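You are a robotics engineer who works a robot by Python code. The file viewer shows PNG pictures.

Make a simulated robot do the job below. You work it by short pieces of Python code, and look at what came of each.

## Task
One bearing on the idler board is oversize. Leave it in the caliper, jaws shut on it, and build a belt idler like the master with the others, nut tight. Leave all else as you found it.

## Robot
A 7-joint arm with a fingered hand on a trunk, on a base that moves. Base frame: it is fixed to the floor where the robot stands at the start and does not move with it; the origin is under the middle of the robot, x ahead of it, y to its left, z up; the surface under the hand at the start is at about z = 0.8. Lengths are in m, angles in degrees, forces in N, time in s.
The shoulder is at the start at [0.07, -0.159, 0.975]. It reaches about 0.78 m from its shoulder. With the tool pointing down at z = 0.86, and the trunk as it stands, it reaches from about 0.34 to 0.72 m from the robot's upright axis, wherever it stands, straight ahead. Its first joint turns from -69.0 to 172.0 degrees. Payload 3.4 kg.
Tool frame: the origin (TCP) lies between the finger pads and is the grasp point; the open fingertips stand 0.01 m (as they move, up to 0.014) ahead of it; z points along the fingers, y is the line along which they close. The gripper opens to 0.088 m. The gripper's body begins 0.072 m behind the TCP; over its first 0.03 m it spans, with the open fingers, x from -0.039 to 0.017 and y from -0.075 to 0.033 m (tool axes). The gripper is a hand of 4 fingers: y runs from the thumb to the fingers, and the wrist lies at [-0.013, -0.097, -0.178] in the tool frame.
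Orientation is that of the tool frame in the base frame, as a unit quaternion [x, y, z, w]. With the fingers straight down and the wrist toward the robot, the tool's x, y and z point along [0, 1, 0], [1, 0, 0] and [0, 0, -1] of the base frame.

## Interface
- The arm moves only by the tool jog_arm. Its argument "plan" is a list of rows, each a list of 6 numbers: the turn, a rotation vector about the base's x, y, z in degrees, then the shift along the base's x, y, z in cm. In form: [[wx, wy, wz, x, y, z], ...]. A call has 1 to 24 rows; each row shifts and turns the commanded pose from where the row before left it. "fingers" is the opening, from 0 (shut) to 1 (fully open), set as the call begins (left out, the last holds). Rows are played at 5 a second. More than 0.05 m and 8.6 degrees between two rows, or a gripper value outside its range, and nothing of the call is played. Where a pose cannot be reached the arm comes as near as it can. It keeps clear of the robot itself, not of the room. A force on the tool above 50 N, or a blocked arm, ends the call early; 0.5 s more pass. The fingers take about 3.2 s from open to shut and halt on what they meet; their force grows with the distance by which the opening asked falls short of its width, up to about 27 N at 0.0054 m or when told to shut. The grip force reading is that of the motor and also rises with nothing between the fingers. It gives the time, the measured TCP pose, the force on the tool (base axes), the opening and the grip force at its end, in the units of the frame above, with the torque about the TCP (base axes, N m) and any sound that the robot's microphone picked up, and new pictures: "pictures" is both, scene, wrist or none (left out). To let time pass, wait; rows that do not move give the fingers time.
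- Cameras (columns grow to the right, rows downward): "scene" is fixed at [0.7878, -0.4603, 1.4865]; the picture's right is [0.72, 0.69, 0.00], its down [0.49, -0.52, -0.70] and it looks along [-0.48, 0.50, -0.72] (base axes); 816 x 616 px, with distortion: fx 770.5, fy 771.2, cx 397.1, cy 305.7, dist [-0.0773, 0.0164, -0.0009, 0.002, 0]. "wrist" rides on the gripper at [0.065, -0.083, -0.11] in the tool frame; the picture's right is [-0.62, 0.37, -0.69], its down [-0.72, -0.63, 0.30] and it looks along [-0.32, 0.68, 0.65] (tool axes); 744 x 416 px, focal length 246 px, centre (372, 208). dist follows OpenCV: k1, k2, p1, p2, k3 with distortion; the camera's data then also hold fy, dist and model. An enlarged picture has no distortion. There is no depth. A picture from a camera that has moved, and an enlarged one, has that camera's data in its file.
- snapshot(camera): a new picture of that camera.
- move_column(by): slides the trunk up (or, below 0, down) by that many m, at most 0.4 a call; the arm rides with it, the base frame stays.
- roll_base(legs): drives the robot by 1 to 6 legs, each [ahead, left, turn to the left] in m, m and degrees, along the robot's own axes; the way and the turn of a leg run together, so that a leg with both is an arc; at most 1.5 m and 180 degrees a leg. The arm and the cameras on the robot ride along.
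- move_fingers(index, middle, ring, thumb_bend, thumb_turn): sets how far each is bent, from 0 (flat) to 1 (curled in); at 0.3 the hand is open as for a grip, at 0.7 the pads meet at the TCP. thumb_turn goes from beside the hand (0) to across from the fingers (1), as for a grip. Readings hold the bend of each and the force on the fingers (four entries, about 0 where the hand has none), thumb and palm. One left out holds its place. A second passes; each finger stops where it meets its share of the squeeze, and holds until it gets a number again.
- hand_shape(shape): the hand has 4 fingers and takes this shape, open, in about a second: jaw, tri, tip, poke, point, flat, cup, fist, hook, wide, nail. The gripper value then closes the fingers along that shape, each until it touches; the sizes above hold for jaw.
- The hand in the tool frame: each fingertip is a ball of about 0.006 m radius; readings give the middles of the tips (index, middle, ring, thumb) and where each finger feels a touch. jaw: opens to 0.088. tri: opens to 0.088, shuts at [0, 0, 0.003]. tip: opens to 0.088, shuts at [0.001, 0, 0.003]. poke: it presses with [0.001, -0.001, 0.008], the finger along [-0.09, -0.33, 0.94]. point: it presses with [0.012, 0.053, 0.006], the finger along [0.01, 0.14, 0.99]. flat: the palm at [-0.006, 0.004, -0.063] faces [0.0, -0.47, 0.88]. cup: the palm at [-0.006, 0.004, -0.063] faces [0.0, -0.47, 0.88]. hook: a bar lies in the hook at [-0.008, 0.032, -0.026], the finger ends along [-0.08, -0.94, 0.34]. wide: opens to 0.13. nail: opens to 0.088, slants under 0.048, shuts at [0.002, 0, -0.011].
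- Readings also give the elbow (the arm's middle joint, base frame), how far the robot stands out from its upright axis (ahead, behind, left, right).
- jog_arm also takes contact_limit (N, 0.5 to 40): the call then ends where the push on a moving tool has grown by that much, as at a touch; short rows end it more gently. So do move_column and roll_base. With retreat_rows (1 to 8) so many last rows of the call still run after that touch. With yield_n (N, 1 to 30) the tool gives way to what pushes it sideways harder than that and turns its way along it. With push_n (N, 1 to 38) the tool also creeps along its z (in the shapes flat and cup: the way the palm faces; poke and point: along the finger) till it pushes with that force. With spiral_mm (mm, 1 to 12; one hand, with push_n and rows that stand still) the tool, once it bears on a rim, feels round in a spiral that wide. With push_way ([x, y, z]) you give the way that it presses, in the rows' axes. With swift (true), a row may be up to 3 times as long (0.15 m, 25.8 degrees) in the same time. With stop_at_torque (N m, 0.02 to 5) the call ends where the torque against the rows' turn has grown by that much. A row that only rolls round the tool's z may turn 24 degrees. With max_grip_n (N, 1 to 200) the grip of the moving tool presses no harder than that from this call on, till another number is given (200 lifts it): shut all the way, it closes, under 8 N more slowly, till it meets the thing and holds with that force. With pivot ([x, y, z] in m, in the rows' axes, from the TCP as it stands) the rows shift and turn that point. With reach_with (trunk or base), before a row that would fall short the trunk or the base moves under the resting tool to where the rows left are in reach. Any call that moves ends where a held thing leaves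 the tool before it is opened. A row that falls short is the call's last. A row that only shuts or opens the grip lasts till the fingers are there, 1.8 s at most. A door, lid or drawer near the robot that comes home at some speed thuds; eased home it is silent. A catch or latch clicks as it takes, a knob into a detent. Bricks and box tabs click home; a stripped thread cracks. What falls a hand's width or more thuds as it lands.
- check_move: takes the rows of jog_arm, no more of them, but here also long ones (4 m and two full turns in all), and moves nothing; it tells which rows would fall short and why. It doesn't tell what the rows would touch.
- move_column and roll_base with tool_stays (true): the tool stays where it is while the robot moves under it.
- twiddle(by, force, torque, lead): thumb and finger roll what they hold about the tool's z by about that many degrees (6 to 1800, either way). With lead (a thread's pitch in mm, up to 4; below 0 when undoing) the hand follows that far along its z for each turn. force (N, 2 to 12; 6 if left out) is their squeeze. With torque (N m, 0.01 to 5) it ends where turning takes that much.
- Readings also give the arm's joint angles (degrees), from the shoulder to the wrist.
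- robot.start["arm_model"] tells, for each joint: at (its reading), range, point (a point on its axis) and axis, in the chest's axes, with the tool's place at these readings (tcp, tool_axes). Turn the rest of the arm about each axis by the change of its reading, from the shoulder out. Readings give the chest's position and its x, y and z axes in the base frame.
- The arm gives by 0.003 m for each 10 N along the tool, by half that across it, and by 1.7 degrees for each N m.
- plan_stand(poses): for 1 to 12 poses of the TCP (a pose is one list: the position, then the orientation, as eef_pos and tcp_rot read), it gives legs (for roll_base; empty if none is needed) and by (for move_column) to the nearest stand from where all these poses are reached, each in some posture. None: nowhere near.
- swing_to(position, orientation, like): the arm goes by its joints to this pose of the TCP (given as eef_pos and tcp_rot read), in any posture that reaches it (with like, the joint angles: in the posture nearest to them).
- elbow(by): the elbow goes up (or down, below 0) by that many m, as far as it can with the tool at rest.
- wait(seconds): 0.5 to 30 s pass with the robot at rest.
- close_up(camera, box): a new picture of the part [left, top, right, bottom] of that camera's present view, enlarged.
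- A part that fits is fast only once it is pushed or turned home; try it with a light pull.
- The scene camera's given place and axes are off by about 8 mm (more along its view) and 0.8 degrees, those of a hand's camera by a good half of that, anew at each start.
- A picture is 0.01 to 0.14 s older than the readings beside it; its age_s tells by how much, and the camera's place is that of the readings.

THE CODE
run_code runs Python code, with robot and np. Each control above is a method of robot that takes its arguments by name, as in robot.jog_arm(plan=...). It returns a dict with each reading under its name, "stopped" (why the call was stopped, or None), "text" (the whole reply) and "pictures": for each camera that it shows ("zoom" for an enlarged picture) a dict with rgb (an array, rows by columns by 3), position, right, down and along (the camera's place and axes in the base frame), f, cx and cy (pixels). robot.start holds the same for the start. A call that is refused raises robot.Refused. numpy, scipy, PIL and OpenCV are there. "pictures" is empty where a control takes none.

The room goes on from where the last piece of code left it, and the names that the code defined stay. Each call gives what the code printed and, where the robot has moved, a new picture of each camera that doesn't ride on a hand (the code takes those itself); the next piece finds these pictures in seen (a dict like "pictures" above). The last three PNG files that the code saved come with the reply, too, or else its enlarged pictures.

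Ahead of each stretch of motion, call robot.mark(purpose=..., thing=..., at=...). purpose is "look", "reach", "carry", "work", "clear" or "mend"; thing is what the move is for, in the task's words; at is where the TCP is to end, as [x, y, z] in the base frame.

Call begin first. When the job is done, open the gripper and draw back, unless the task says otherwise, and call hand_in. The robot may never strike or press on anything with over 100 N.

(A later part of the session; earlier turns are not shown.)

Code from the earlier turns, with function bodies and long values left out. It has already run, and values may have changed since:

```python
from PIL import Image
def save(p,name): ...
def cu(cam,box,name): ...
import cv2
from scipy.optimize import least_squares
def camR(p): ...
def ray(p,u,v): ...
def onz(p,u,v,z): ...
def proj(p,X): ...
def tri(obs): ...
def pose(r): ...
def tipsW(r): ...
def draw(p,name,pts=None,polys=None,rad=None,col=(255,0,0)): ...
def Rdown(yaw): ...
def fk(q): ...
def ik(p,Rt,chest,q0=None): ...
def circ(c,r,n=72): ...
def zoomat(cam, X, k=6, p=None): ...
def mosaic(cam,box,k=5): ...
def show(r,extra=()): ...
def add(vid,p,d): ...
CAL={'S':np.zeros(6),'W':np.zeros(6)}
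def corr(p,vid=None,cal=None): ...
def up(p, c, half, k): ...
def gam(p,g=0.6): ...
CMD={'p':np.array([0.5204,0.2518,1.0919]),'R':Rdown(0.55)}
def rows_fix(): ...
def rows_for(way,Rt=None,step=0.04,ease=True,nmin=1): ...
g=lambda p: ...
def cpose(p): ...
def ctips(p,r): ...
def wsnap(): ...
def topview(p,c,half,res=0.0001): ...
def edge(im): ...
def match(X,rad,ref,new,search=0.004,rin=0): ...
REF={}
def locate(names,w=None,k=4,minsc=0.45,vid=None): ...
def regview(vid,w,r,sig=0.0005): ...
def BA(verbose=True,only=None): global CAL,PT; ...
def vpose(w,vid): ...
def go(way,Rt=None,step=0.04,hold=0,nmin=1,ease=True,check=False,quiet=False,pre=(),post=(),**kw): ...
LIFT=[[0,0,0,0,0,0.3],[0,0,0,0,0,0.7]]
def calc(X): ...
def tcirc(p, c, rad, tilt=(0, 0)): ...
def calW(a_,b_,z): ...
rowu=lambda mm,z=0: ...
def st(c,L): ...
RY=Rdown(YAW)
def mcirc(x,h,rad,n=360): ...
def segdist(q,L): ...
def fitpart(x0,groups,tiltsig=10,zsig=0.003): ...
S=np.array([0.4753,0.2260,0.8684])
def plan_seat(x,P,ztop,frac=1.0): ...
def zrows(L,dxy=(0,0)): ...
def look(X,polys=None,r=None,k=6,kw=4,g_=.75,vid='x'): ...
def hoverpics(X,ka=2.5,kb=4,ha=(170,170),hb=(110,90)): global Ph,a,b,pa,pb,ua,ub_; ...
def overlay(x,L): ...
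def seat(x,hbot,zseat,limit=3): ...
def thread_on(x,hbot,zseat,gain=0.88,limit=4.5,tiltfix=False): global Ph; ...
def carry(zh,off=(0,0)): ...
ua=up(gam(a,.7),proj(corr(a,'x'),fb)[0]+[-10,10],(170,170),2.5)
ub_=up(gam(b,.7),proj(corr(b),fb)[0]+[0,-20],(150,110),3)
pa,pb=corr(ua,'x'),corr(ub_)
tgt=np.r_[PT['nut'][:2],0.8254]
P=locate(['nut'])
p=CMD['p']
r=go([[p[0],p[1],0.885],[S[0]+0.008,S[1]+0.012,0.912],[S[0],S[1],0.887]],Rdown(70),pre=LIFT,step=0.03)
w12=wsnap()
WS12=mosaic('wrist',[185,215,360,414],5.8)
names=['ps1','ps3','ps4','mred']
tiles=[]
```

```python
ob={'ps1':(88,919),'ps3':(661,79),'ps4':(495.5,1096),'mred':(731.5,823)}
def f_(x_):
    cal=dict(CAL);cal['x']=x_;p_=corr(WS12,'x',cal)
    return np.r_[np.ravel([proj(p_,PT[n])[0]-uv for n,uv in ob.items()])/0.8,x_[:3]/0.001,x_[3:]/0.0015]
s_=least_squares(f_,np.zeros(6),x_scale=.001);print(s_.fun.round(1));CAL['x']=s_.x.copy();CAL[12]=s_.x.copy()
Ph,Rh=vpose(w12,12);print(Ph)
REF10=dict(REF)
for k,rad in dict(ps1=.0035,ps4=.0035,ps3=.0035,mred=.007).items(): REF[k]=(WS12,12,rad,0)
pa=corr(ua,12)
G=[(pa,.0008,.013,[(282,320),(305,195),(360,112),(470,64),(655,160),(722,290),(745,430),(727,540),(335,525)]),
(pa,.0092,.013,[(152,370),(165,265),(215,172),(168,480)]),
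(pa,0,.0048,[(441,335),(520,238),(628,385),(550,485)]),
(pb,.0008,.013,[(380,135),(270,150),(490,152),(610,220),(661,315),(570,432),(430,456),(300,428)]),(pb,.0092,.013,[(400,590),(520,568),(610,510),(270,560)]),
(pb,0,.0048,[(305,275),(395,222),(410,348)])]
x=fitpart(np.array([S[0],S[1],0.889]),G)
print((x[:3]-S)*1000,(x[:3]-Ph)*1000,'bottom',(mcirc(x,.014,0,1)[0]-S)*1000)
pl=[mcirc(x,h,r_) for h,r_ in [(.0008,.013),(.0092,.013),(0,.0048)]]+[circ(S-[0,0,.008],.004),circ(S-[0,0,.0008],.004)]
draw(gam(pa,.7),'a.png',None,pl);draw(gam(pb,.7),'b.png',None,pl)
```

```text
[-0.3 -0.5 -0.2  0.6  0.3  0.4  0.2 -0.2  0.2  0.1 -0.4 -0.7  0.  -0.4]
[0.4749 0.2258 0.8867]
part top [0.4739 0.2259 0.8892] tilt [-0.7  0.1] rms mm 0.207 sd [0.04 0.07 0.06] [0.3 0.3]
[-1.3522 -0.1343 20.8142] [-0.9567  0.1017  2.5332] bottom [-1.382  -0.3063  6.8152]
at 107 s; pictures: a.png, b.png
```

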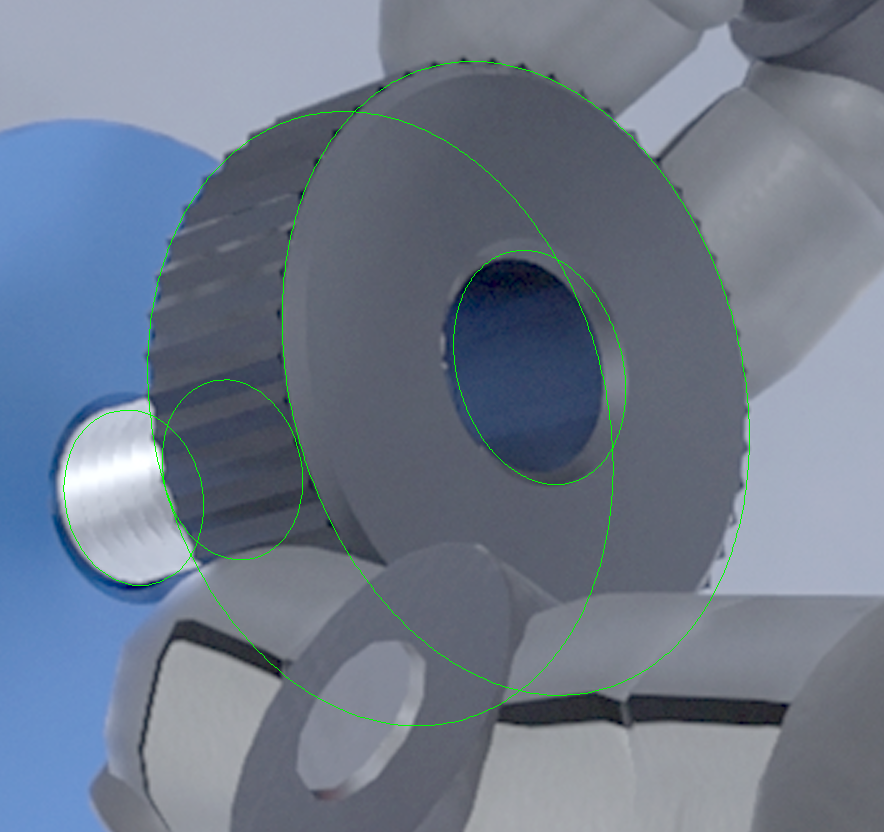

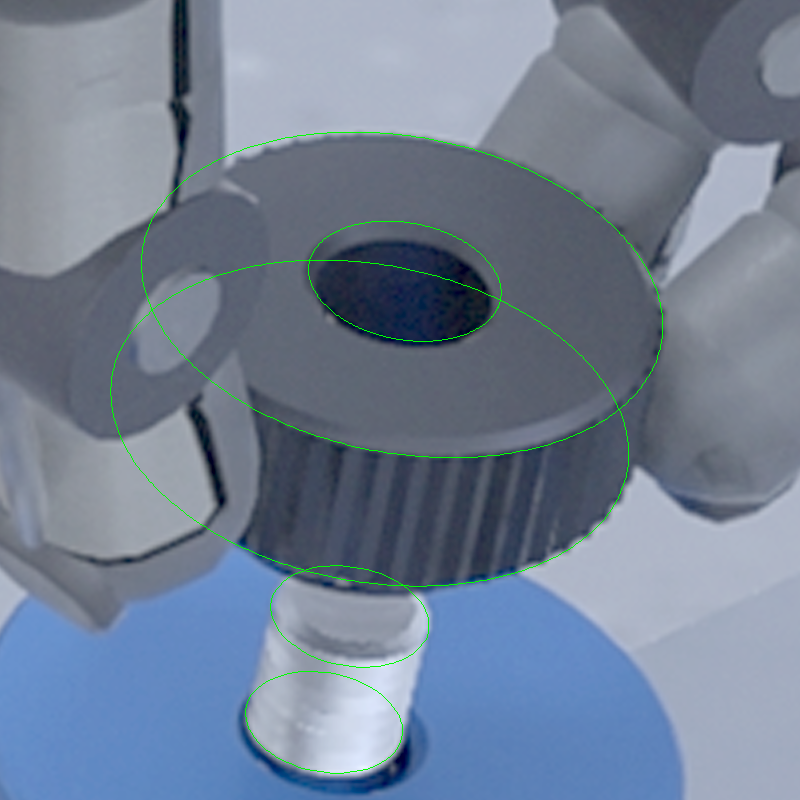

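```python
rel=x[:3]-Ph;NUTREL=Rh.inv().apply(rel);print(NUTREL)
tg=np.array([S[0],S[1]+0.0001,S[2]+0.014+0.0012])-rel;d=(tg-Ph)*[.9,.9,1]
r=robot.jog_arm(plan=[[0,0,0,float(d[0]*80),float(d[1]*80),float(d[2]*55)],[0,0,0,float(d[0]*20),float(d[1]*20),float(d[2]*45)]]);CMD['p']=tg.copy()
LN=['ps1','ps3','ps4','mred']
P=locate(LN);e=tg-P
assert np.abs(e[:2]).max()<0.0015
r=robot.jog_arm(plan=zrows([.4,.6,.7,.7,.7,.7,.7,.7],e[:2]*0.7),contact_limit=3);show(r,['touch'])
P=locate(LN);print('nut bottom below stud top mm',(S[2]-(P[2]+rel[2]-0.014))*1000)
print([l for l in r['text'].split('\n') if 'sound' in l or 'allow' in l])
a,b=look(P+[0,0,-0.005],[circ([S[0],S[1],P[2]+rel[2]-.0008],.013)],None,kw=5,g_=.55)
```

```text
[ 0.0009 -0.0002 -0.0025]
located [0.4762 0.2263 0.8808] minus cmd [-0.1  0.3 -0.3] [('ps1', 0.92, 0.2), ('ps3', 0.9, 0.4), ('ps4', 0.87, 0.2), ('mred', 0.98, 0.3)]
stopped None; clock 109.9; eef_pos [0.4761, 0.2249, 0.8769]; tcp_rot [0.175, 0.985, 0.0, -0.003]; wrist_force [-0.1, -0.3, -0.7]; moment [-0.01, 0.01, 0.01]; finger_gap 0.0187; grasp_force 8.2; finger forces [4.0, 3.9, 0.0, 0.0, 7.4, 0.1]; fingertips [[0.0071, 0.0163, 0.0031], [-0.0064, 0.0158, 0.0025], [-0.0201, -0.0039, -0.0549], [0.0, -0.0169, 0.0027]]; touch [[0.0065, 0.012, 0.0028], [-0.0065, 0.0114, 0.0027], None, [0.0002, -0.0134, 0.0032]]; 
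located [0.4759 0.2256 0.8771] minus cmd [-0.4 -0.4 -4. ] [('ps1', 0.94, 0.6), ('ps3', 0.89, 0.3), ('ps4', 0.92, 0.4), ('mred', 0.98, 0.1)]
nut bottom below stud top mm 2.7884938019763217
["joints allow a turn about the tool's z of: [270.0, -130.0]"]
at 110 s; pictures: scene, a.png, b.png
```

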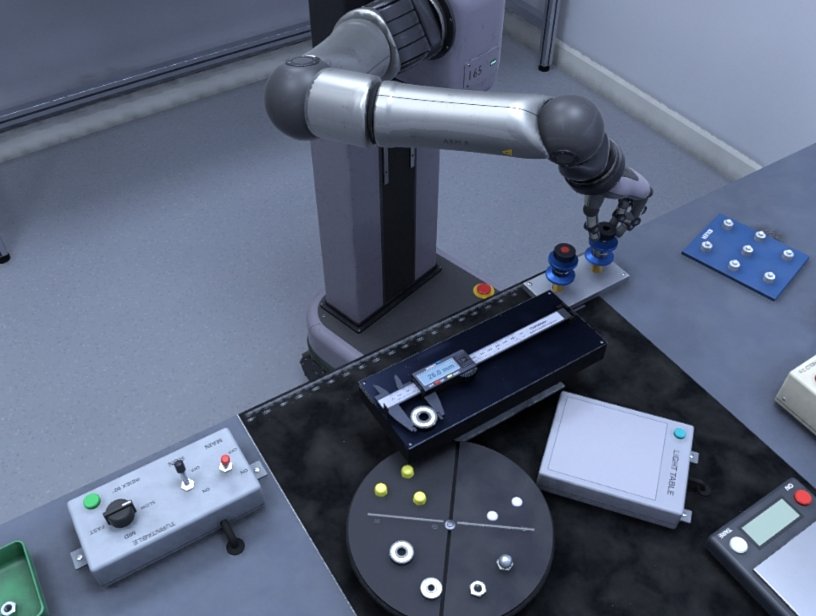

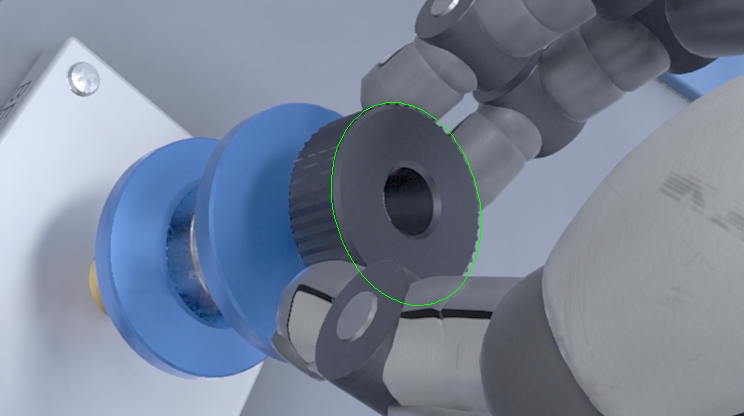

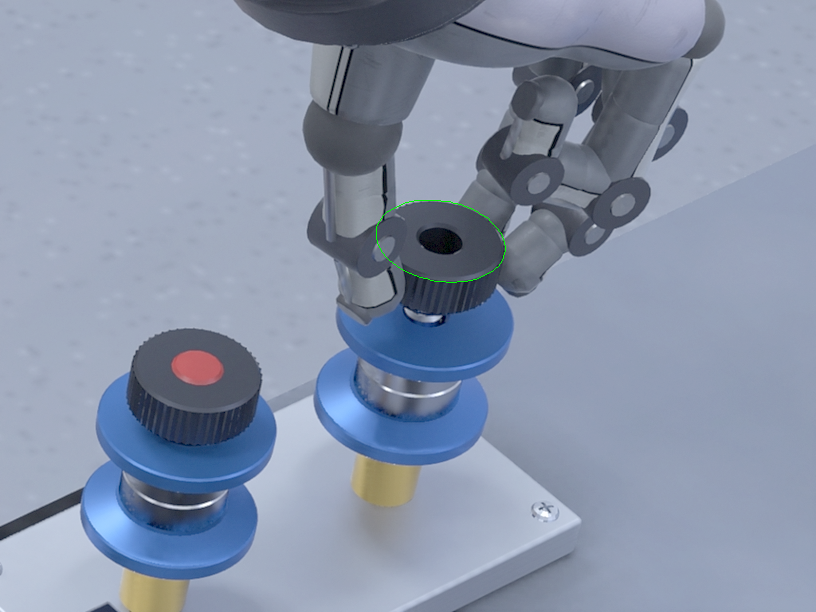

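```python
r=robot.jog_arm(plan=zrows([.7]*7,(0.0002,0.0002)),contact_limit=3);show(r,['touch'])
P=locate(LN);print('nut bottom below stud top mm',(S[2]-(P[2]+rel[2]-0.014))*1000)
print([l for l in r['text'].split('\n') if 'sound' in l or 'allow' in l], r.keys())
a,b=look(P+[0,0,-0.005],[circ([S[0],S[1],P[2]+rel[2]-.0008],.013)],None,kw=5,g_=.55)
```

```text
stopped stopped in row 3: the force on the tool changed by as much as was asked; the commanded pose now lies on the row's line, as far along as the tool got; clock 111.1; eef_pos [0.4762, 0.2251, 0.8768]; tcp_rot [0.175, 0.985, 0.0, -0.003]; wrist_force [-1.2, -0.8, 0.3]; moment [-0.01, 0.03, -0.02]; finger_gap 0.0184; grasp_force 8.3; finger forces [2.9, 3.5, 0.0, 0.0, 8.5, 0.0]; fingertips [[0.0078, 0.016, 0.0027], [-0.0064, 0.0158, 0.0025], [-0.0201, -0.0039, -0.0549], [0.0, -0.0169, 0.0027]]; touch [[0.006, 0.0112, 0.0022], [-0.006, 0.0109, 0.0035], None, [0.0004, -0.0134, 0.0029]]; 
located [0.476  0.2259 0.8769] minus cmd [-0.3 -0.1 -4.2] [('ps1', 0.92, 0.3), ('ps3', 0.93, 0.5), ('ps4', 0.9, 0.2), ('mred', 0.97, 0.2)]
nut bottom below stud top mm 2.970012498252572
["joints allow a turn about the tool's z of: [270.0, -130.0]"] dict_keys(['stopped', 'text', 'clock', 'eef_pos', 'tcp_rot', 'wrist_force', 'moment', 'finger_gap', 'grasp_force', 'shape', 'bend', 'finger forces', 'fingertips', 'touch', 'joint angles', 'elbow', "joints allow a turn about the tool's z of", 'trunk travel left (down, up)', 'robot x, y, heading', 'stands out', 'chest position', 'chest axes', 'stopped in row 3', 'pictures'])
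at 111 s; pictures: scene, a.png, b.png
```

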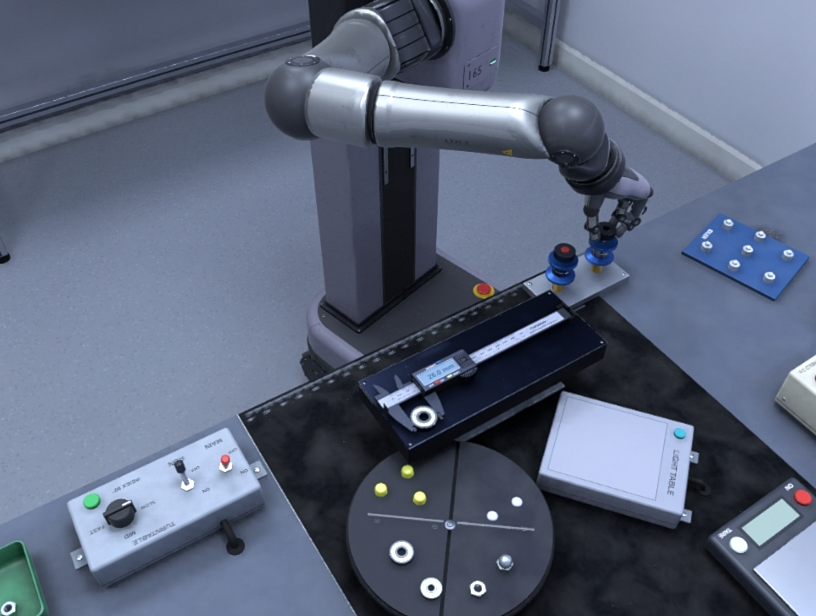

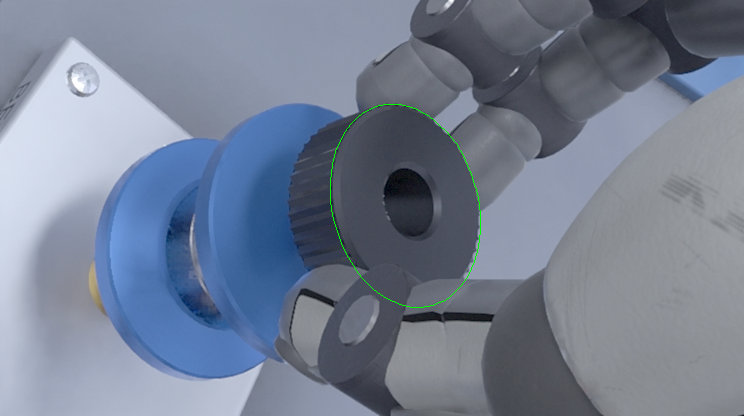

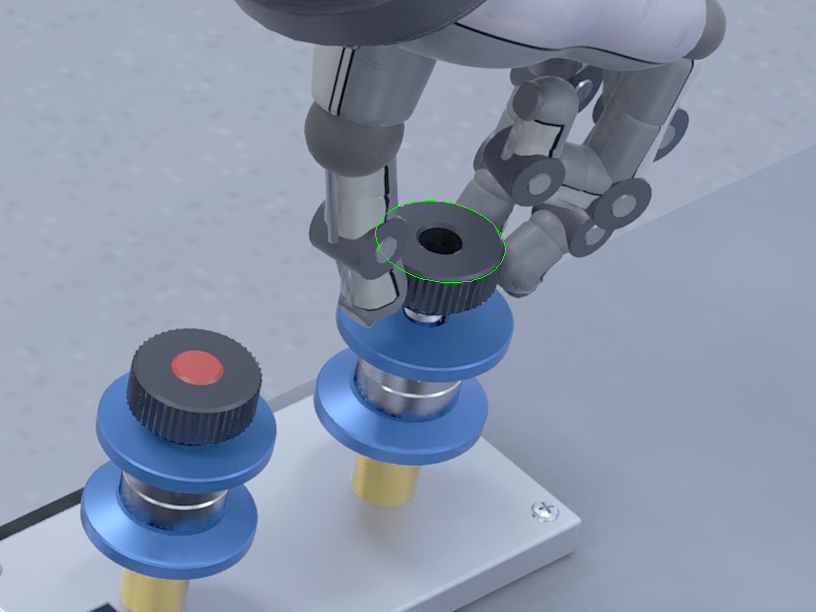

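```python
robot.mark(purpose='work',thing='nut',at=[float(S[0]),float(S[1]),0.872])
piv=[float(rel[0]),float(rel[1]),0.0]
r=robot.jog_arm(plan=[[0,0,-7.5,0,0,-0.0026]]*12,pivot=piv,push_n=2);show(r,['touch'])
CMD['R']=Rdown(-20)
REF12=dict(REF);REF.update({k:REF10[k] for k in ('ps1','ps2','ps3','mred')})
P=locate(['ps1','ps2','ps3','mred']);print('nut bottom below stud top mm',(S[2]-(P[2]+rel[2]-0.014))*1000)
print(r['text'])
a,b=look(P+[0,0,-0.005],[circ([S[0],S[1],0.8794-.0008],.013)],None,kw=5,g_=.55)
```

```text
stopped None; clock 114.1; eef_pos [0.4735, 0.2249, 0.8754]; tcp_rot [0.819, 0.573, 0.0, -0.001]; wrist_force [-1.3, -1.0, 0.8]; moment [0.02, 0.01, 0.02]; finger_gap 0.0194; grasp_force 7.6; finger forces [3.6, 4.0, 0.0, 0.0, 7.7, 0.0]; fingertips [[0.0078, 0.016, 0.0027], [-0.0064, 0.0158, 0.0025], [-0.0201, -0.0039, -0.0549], [0.001, -0.0171, 0.002]]; touch [[0.0059, 0.0123, 0.003], [-0.0047, 0.0105, 0.0029], None, [-0.0007, -0.0126, 0.0017]]; 
skip mred 0.21
located [0.4749 0.2253 0.8764] minus cmd [-1.4 -0.7 -4.7] [('ps1', 0.63, 0.2), ('ps2', 0.64, 0.2), ('ps3', 0.66, 0.4)]
nut bottom below stud top mm 3.459740603767414
clock: 114.1
eef_pos: [0.4735, 0.2249, 0.8754]
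tcp_rot: [0.819, 0.573, 0.0, -0.001]
wrist_force: [-1.3, -1.0, 0.8]
moment: [0.02, 0.01, 0.02]
finger_gap: 0.0194
grasp_force: 7.6
shape: tri
bend: [0.61, 0.62, 1.0, 0.61, 1.0]
finger forces: [3.6, 4.0, 0.0, 0.0, 7.7, 0.0]
fingertips: [[0.0078, 0.016, 0.0027], [-0.0064, 0.0158, 0.0025], [-0.0201, -0.0039, -0.0549], [0.001, -0.0171, 0.002]]
touch: [[0.0059, 0.0123, 0.003], [-0.0047, 0.0105, 0.0029], -, [-0.0007, -0.0126, 0.0017]]
joint angles: [138.9, 61.7, 51.0, 123.8, -105.9, -75.1, 80.9]
elbow: [0.1842, 0.03, 1.0764]
joints allow a turn about the tool's z of: [180.0, -220.0]
trunk travel left (down, up): [-0.598, 0.242]
robot x, y, heading: [-0.0039, 0.4221, 0.6]
stands out: [0.519, 0.225, 0.248, 0.47]
chest position: [-0.0014, 0.4207, 0.9744]
chest axes: [[1.0, 0.0088, 0.0001], [-0.0088, 1.0, 0.0016], [0.0, -0.0016, 1.0]]
at 114 s; pictures: scene, a.png, b.png
```

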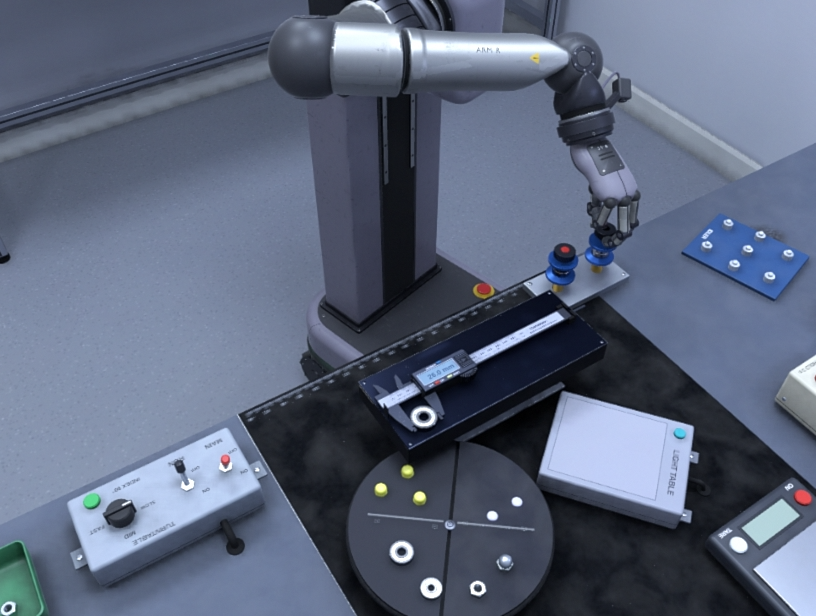

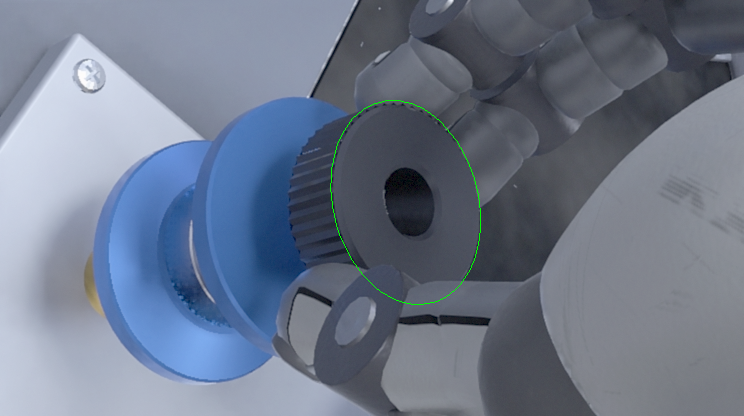

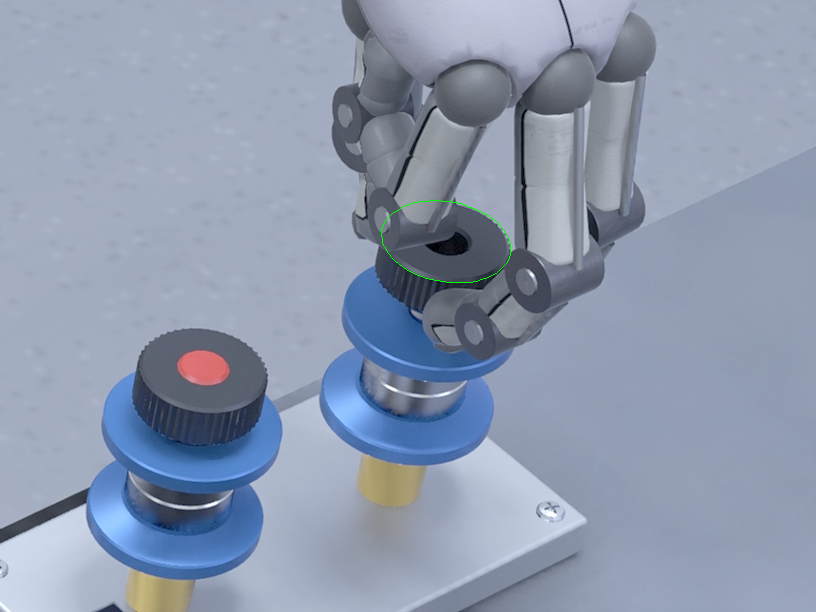

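```python
CMD['p']=P.copy()
r=go([P+[0,0,0.0003]],fingers=0.36,quiet=True);print(r['finger_gap'],r['finger forces'])
assert r['finger_gap']>0.027 and max(r['finger forces'])<0.6
r=go([[S[0],S[1],0.895]],step=0.01)
r=robot.hand_shape(shape='tip');show(r,['bend'])
P=locate(['ps1','ps2','ps3','mred'])
a,b=look(S+[0,0,0.012],[circ([S[0],S[1],0.8791-.0008],.013)],r,kw=3,g_=.55)
```

```text
0.0313 [0.0, 0.1, 0.1, 0.0, 0.1, 0.0]
stopped None; clock 116.3; eef_pos [0.4748, 0.2256, 0.894]; tcp_rot [0.819, 0.573, 0.001, -0.001]; wrist_force [0.0, -0.1, -0.1]; moment [0.01, -0.03, 0.01]; finger_gap 0.0314; grasp_force 0.0; finger forces [0.0, 0.0, 0.0, 0.0, 0.0, 0.0]; fingertips [[0.0085, 0.0218, 0.0028], [-0.007, 0.0222, 0.0035], [-0.0214, -0.0055, -0.0464], [-0.0002, -0.0234, 0.0028]]; touch None; mean force None; 
  read-cmd mm [-0.5 -0.4 -1. ] deg [ 0.16 -0.03 -0.04]
stopped None; clock 117.2; eef_pos [0.4748, 0.2257, 0.8939]; tcp_rot [0.819, 0.573, 0.001, -0.001]; wrist_force [-1.0, -1.1, 0.5]; moment [0.02, -0.01, 0.03]; finger_gap 0.0826; grasp_force 0.1; finger forces [0.0, 0.0, 0.0, 0.0, 0.0, 0.1]; fingertips [[0.0009, 0.0491, 0.0023], [-0.0075, -0.0032, -0.0356], [-0.0214, -0.0055, -0.0464], [0.0002, -0.0487, 0.002]]; bend [0.3, 0.91, 0.95, 0.34, 0.98]; 
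skip mred 0.19
located [0.4755 0.2258 0.8937] minus cmd [ 0.2 -0.2 -1.3] [('ps1', 0.68, 0.2), ('ps2', 0.69, 0.4), ('ps3', 0.68, 0.4)]
tips [[0.5219 0.2098 0.8913]
 [0.47   0.2198 0.9293]
 [0.4298 0.2427 0.8918]]
at 117 s; pictures: scene, a.png, b.png
```

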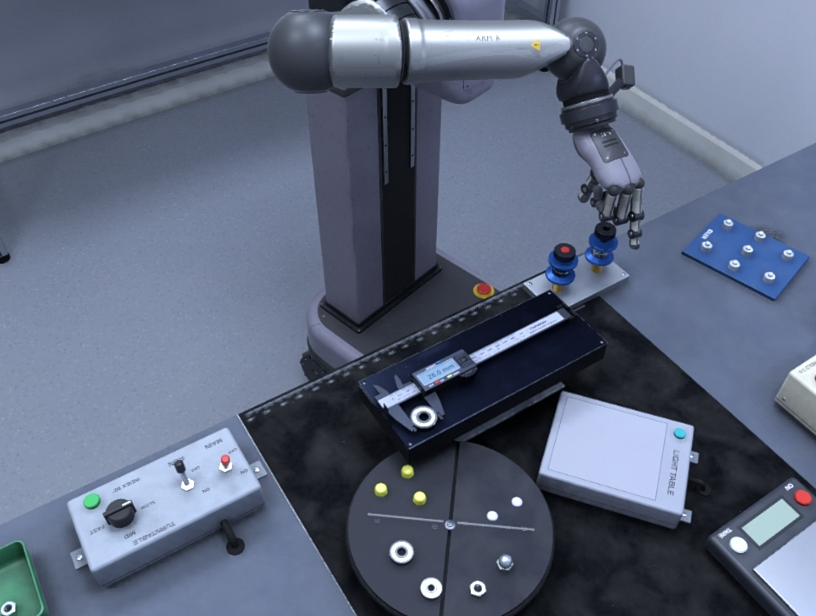

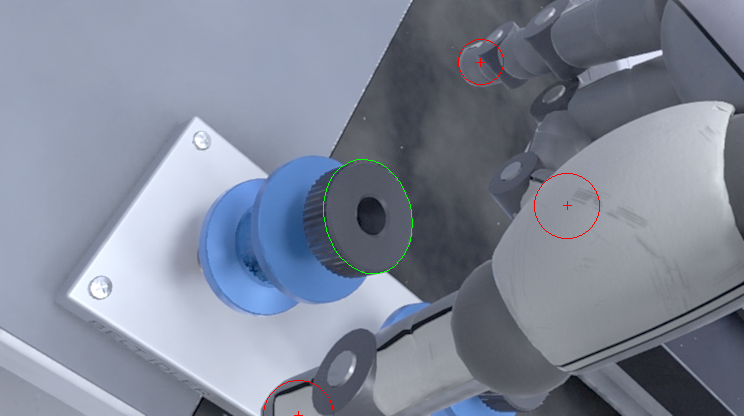

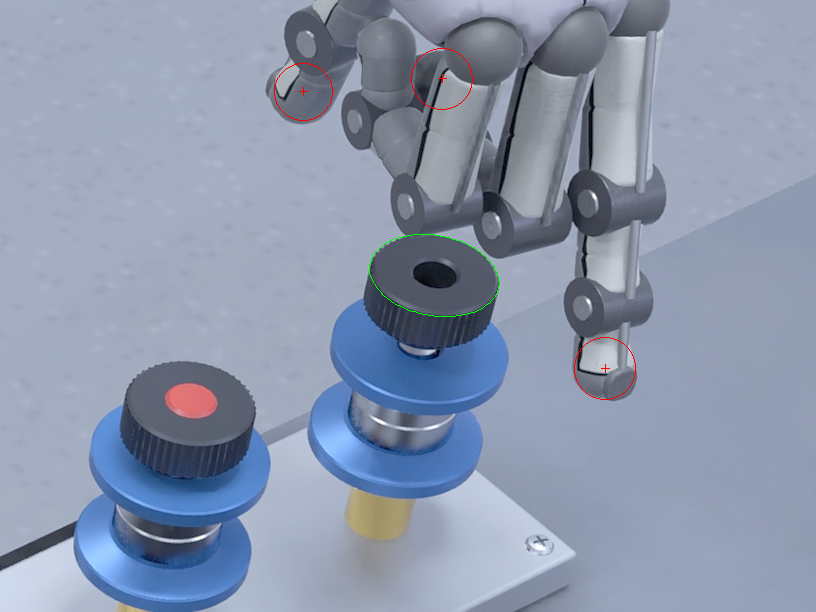

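```python
CMD['p']=CMD['p']+0.6*(P-CMD['p'])
tgt=np.array([S[0],S[1]-0.0003,0.8778])
r=go([tgt],RY,fingers=0.38,nmin=8)
P=locate(['ps1','ps2','ps3','mred'])
a,b=look(S+[0,0,0.005],[circ([S[0],S[1],0.8791-.0008],.013)],r,kw=4,g_=.55)
```

```text
stopped None; clock 119.2; eef_pos [0.4756, 0.2257, 0.8776]; tcp_rot [0.642, 0.767, 0.0, -0.001]; wrist_force [-0.1, 0.2, 0.3]; moment [-0.01, 0.01, -0.01]; finger_gap 0.0291; grasp_force 0.0; finger forces [0.0, 0.0, 0.0, 0.1, 0.1, 0.0]; fingertips [[0.0009, 0.0219, 0.0034], [-0.0078, -0.0036, -0.0403], [-0.021, -0.0064, -0.0462], [0.0001, -0.0237, 0.0029]]; touch None; mean force None; 
  read-cmd mm [ 0.3  0.  -0.2] deg [0.07 0.09 0.14]
located [0.4757 0.2257 0.8781] minus cmd [0.4 0.1 0.3] [('ps1', 0.9, 0.1), ('ps2', 0.83, 0.2), ('ps3', 0.9, 0.1), ('mred', 0.95, 0.3)]
tips [[0.4972 0.2304 0.8746]
 [0.4736 0.2176 0.9184]
 [0.4524 0.2217 0.8752]]
at 119 s; pictures: scene, a.png, b.png
```

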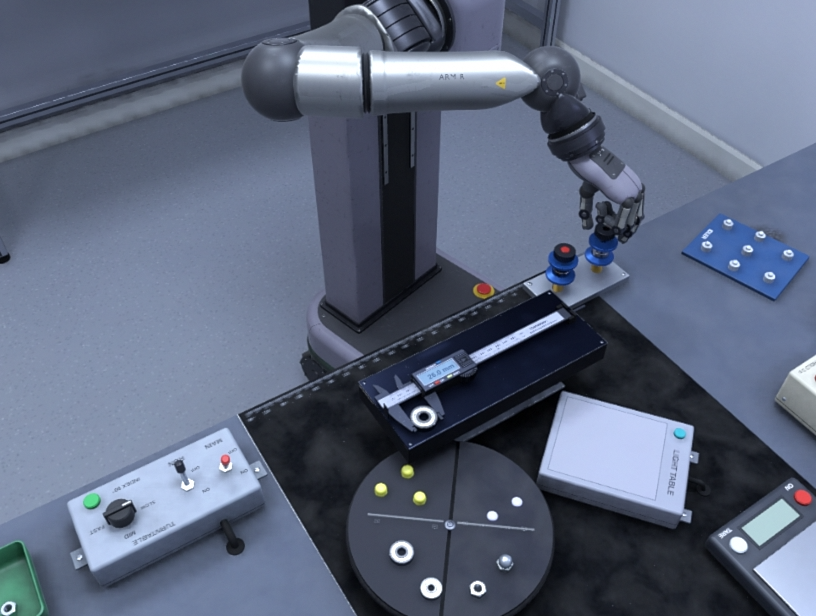

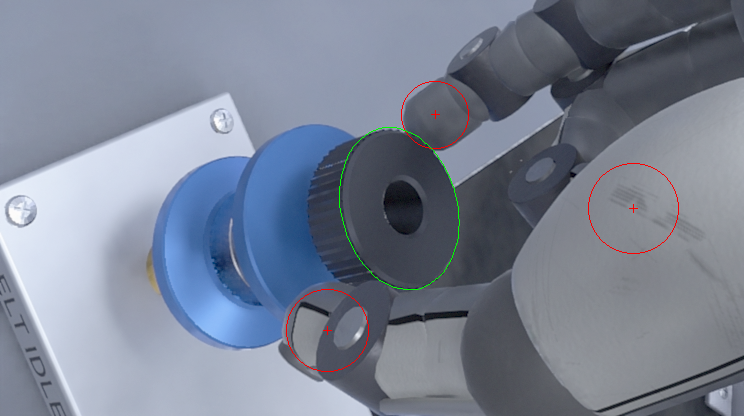

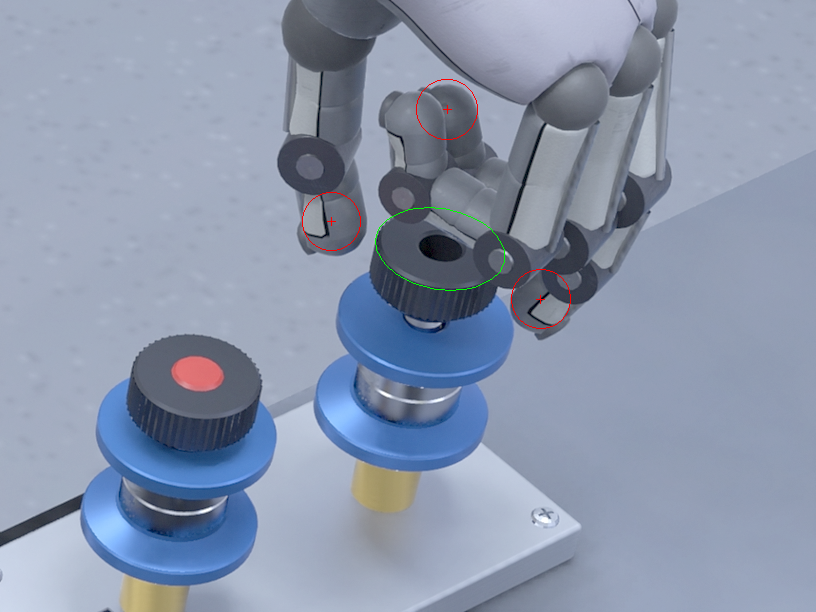

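```python
B_pre=b;A_pre=a;CAL[13]=CAL['x'].copy()
def nutz(b_,z0=0.8791):
    # height of the nut by its left/front edges in the scene picture
    p0,p1=corr(B_pre),corr(b_);best=[]
    a_=np.radians(np.linspace(190,300,60))
    def samp(p,zt):
        hs=np.linspace(-0.002,0.0095,40);X=np.array([[S[0]+.013*np.cos(t),S[1]+.013*np.sin(t),zt-h] for h in hs for t in a_])
        uv=proj(p,X).reshape(40,60,2).astype(np.float32)
        return cv2.remap(np.sqrt(np.asarray(p['rgb']).astype(np.float32)),uv[...,0],uv[...,1],cv2.INTER_LINEAR).mean(1).ravel()
    t=samp(p0,z0);zs=np.arange(0.872,0.881,0.00005)
    sc=[np.corrcoef(t,samp(p1,z))[0,1] for z in zs];return zs[int(np.argmax(sc))],max(sc)
robot.mark(purpose='work',thing='nut',at=[float(S[0]),float(S[1]),0.873])
r=robot.twiddle(by=360,force=6,lead=1.25);print(r['text'])
P=locate(['ps1','ps2','ps3','mred'])
z_,sc=nutz(zoomat('scene',S+[0,0,0.005],6));print('nut top',z_,sc)
a,b=look(S+[0,0,0.005],[circ([S[0],S[1],z_-.0008],.013)],r,kw=4,g_=.55)
```

```text
clock: 141.7
eef_pos: [0.4756, 0.2261, 0.8755]
tcp_rot: [0.642, 0.767, 0.0, -0.001]
wrist_force: [0.0, 0.4, -0.2]
mean force: [0.24, 0.29, 0.19]
moment: [0.0, -0.02, -0.02]
finger_gap: 0.0222
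grasp_force: 0.2
shape: tip
bend: [0.57, 0.95, 0.96, 0.61, 1.0]
finger forces: [0.1, 0.0, 0.0, 0.0, 0.0, 0.1]
fingertips: [[0.0056, 0.0188, 0.0042], [-0.0078, -0.0043, -0.0417], [-0.0209, -0.0048, -0.0478], [-0.0068, -0.0211, 0.003]]
joint angles: [139.7, 70.9, 50.5, 121.6, -97.1, -60.5, 42.3]
elbow: [0.1593, 0.0079, 1.0508]
trunk travel left (down, up): [-0.598, 0.242]
robot x, y, heading: [-0.0039, 0.4221, 0.6]
stands out: [0.514, 0.225, 0.248, 0.49]
chest position: [-0.0011, 0.4208, 0.9744]
chest axes: [[1.0, 0.0088, -0.0003], [-0.0088, 1.0, 0.0015], [0.0003, -0.0015, 1.0]]
fingers rolled: 360.0
strokes: 10
located [0.4757 0.2255 0.8769] minus cmd [ 0.4 -0.2 -0.9] [('ps1', 0.92, 0.4), ('ps2', 0.83, 0.3), ('ps3', 0.87, 0.0), ('mred', 0.95, 0.5)]
nut top 0.8774499999999994 0.9960614877577997
tips [[0.4932 0.2343 0.8727]
 [0.4729 0.2171 0.9186]
 [0.4561 0.2152 0.874 ]]
at 142 s; pictures: scene, a.png, b.png
```

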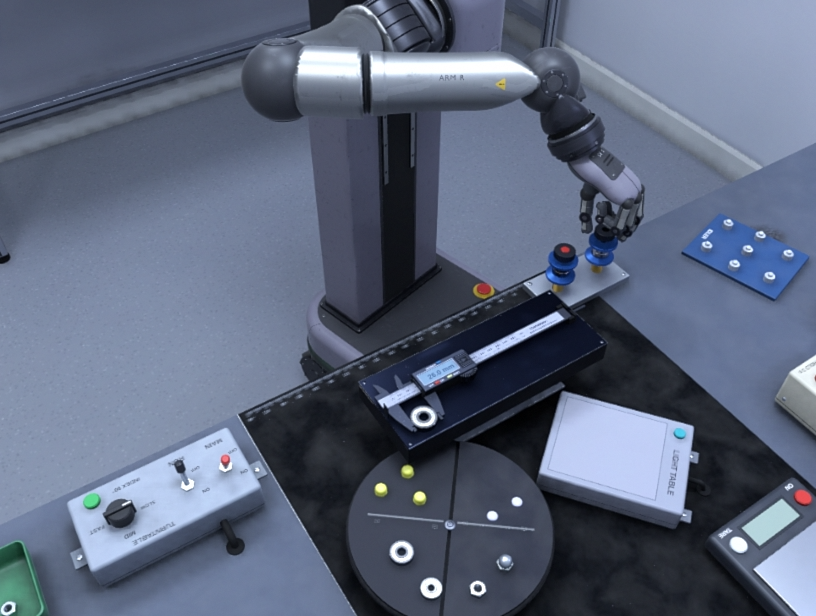

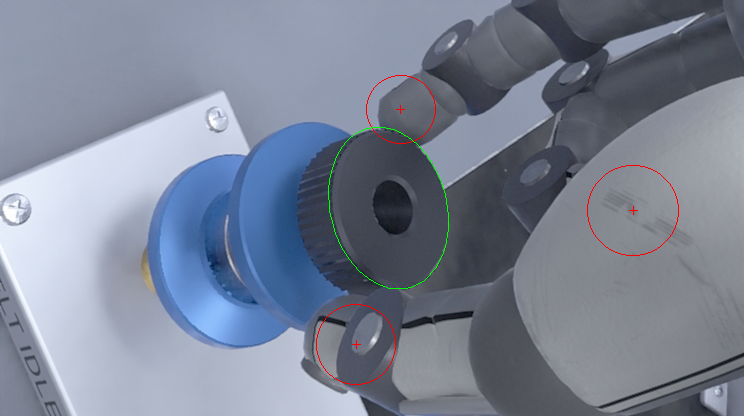

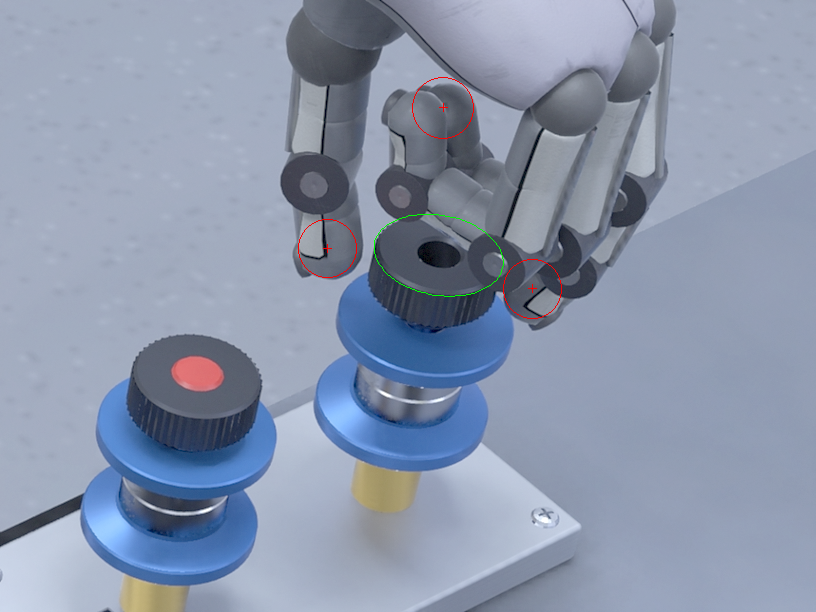

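```python
r=robot.twiddle(by=1000,force=6,lead=1.4,torque=0.3);print(r['text'])
P=locate(['ps1','ps2','ps3','mred'])
z_,sc=nutz(zoomat('scene',S+[0,0,0.005],6));print('nut top',z_,sc)
m=PT['mred']
a,b=look(S+[0,0,0.005],[circ([S[0],S[1],z_-.0008],.013),circ([m[0],m[1],z_-.0008],.013)],r,kw=4,g_=.55)
```

```text
clock: 214.1
eef_pos: [0.4693, 0.2282, 0.8805]
tcp_rot: [0.823, 0.568, 0.001, 0.005]
wrist_force: [-1.6, -0.6, -0.2]
mean force: [0.6, -0.07, 1.18]
moment: [-0.02, -0.01, 0.02]
finger_gap: 0.0538
grasp_force: 0.0
shape: tip
bend: [0.45, 0.93, 0.95, 0.46, 1.0]
finger forces: [0.0, 0.0, 0.1, 0.0, 0.0, 0.1]
fingertips: [[-0.0002, 0.0327, 0.0046], [-0.0065, -0.0029, -0.0402], [-0.0215, -0.0065, -0.047], [-0.0002, -0.033, 0.0024]]
joint angles: [168.6, -12.7, -8.9, 125.1, 13.4, -9.5, 6.9]
elbow: [0.1505, 0.3235, 1.2363]
trunk travel left (down, up): [-0.598, 0.242]
robot x, y, heading: [-0.0039, 0.4221, 0.6]
stands out: [0.517, 0.225, 0.248, 0.249]
chest position: [-0.0015, 0.4221, 0.9752]
chest axes: [[1.0, 0.0088, -0.0002], [-0.0088, 1.0, 0.0007], [0.0002, -0.0007, 1.0]]
fingers rolled: 885.0
strokes: 20
skip mred 0.16
located [0.4697 0.2285 0.8813] minus cmd [-5.6  2.8  3.5] [('ps1', 0.65, 0.3), ('ps2', 0.72, 0.2), ('ps3', 0.62, 0.4)]
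nut top 0.8743499999999997 0.9628456954474888
tips [[0.5002 0.2167 0.8769]
 [0.4645 0.2238 0.9215]
 [0.4388 0.24   0.8786]]
at 214 s; pictures: scene, a.png, b.png
```

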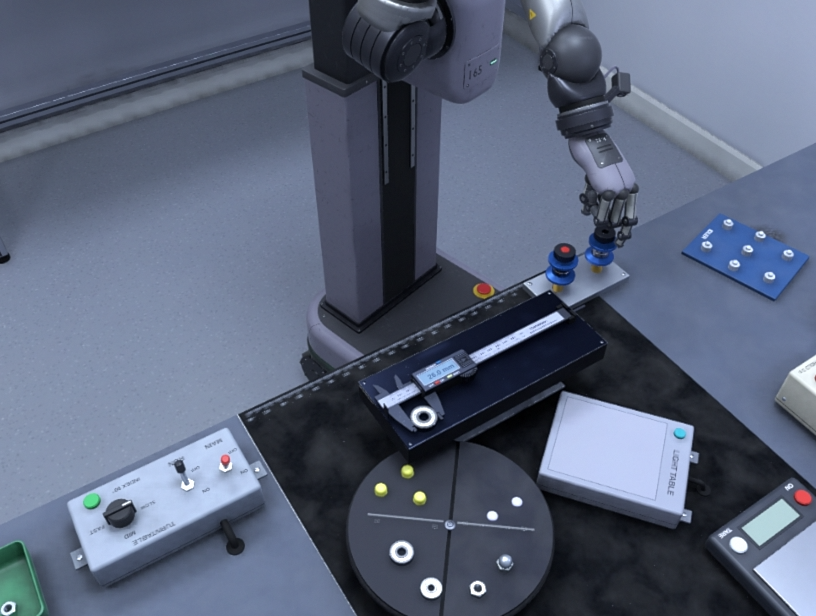

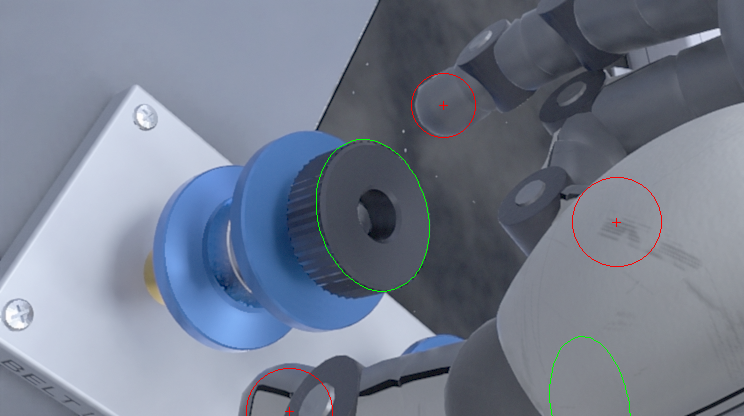

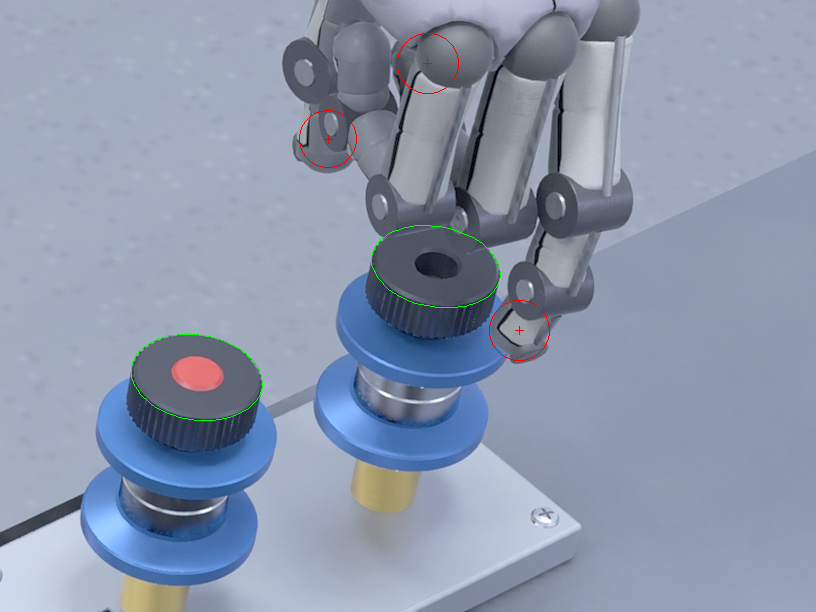

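```python
print({k:v for k,v in r.items() if k not in ('text','pictures')})
r_tw=r
```

```text
{'stopped': None, 'clock': 214.1, 'eef_pos': [0.4693, 0.2282, 0.8805], 'tcp_rot': [0.823, 0.568, 0.001, 0.005], 'wrist_force': [-1.6, -0.6, -0.2], 'mean force': [0.6, -0.07, 1.18], 'moment': [-0.02, -0.01, 0.02], 'finger_gap': 0.0538, 'grasp_force': 0.0, 'shape': 'tip', 'bend': [0.45, 0.93, 0.95, 0.46, 1.0], 'finger forces': [0.0, 0.0, 0.1, 0.0, 0.0, 0.1], 'fingertips': [[-0.0002, 0.0327, 0.0046], [-0.0065, -0.0029, -0.0402], [-0.0215, -0.0065, -0.047], [-0.0002, -0.033, 0.0024]], 'joint angles': [168.6, -12.7, -8.9, 125.1, 13.4, -9.5, 6.9], 'elbow': [0.1505, 0.3235, 1.2363], 'trunk travel left (down, up)': [-0.598, 0.242], 'robot x, y, heading': [-0.0039, 0.4221, 0.6], 'stands out': [0.517, 0.225, 0.248, 0.249], 'chest position': [-0.0015, 0.4221, 0.9752], 'chest axes': [[1.0, 0.0088, -0.0002], [-0.0088, 1.0, 0.0007], [0.0002, -0.0007, 1.0]], 'fingers rolled': 885.0, 'strokes': 20}
at 214 s; pictures: none, as the robot has not moved
```

```python
CMD['p']=P.copy();CMD['R']=vpose(wsnap(),'x')[1];print(np.degrees((CMD['R']*Rdown(0).inv()).as_rotvec()))
tgt=np.array([S[0],S[1]-0.0002,0.8735])
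robot.mark(purpose='work',thing='nut',at=[float(x_) for x_ in tgt])
r=go([[tgt[0],tgt[1],0.8775],tgt],Rdown(-20),fingers=0.40,nmin=4)
P=locate(['ps1','ps2','ps3','mred']);print(r['joint angles'])
print(robot.check_move(plan=[[0,0,-10,0,0,0]]*8)['text'])
a,b=look(S+[0,0,0.005],[circ([S[0],S[1],z_-.0008],.013)],r,kw=5,g_=.55);A_t0=a;CAL[14]=CAL['x'].copy()
```

```text
[ -0.3952  -0.3838 -20.8155]
stopped None; clock 215.2; eef_pos [0.4747, 0.227, 0.8738]; tcp_rot [0.82, 0.572, 0.0, 0.001]; wrist_force [0.0, 0.6, 0.6]; moment [0.01, -0.02, -0.05]; finger_gap 0.0343; grasp_force 0.0; finger forces [0.1, 0.1, 0.0, 0.1, 0.0, 0.0]; fingertips [[0.0005, 0.0224, 0.0044], [-0.0065, -0.0029, -0.0402], [-0.0215, -0.0065, -0.047], [-0.0001, -0.024, 0.0035]]; touch None; mean force None; 
  read-cmd mm [-0.6  1.2  0.3] deg [-0.09 -0.07 -0.2 ]
skip mred 0.12
located [0.4755 0.2252 0.8745] minus cmd [ 0.2 -0.6  1. ] [('ps1', 0.64, 0.2), ('ps2', 0.63, 0.6), ('ps3', 0.59, 0.6)]
[166.6, -11.0, -9.3, 123.9, 12.8, -8.7, 6.1]
every row is in reach
fingertips at the last pose, as now bent (base frame): [[0.471, 0.202, 0.869], [0.469, 0.229, 0.913], [0.456, 0.235, 0.92], [0.479, 0.249, 0.87]]
tips [[0.4967 0.218  0.8701]
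 [0.4706 0.2201 0.9147]
 [0.453  0.2334 0.871 ]]
at 215 s; pictures: scene, a.png, b.png
```

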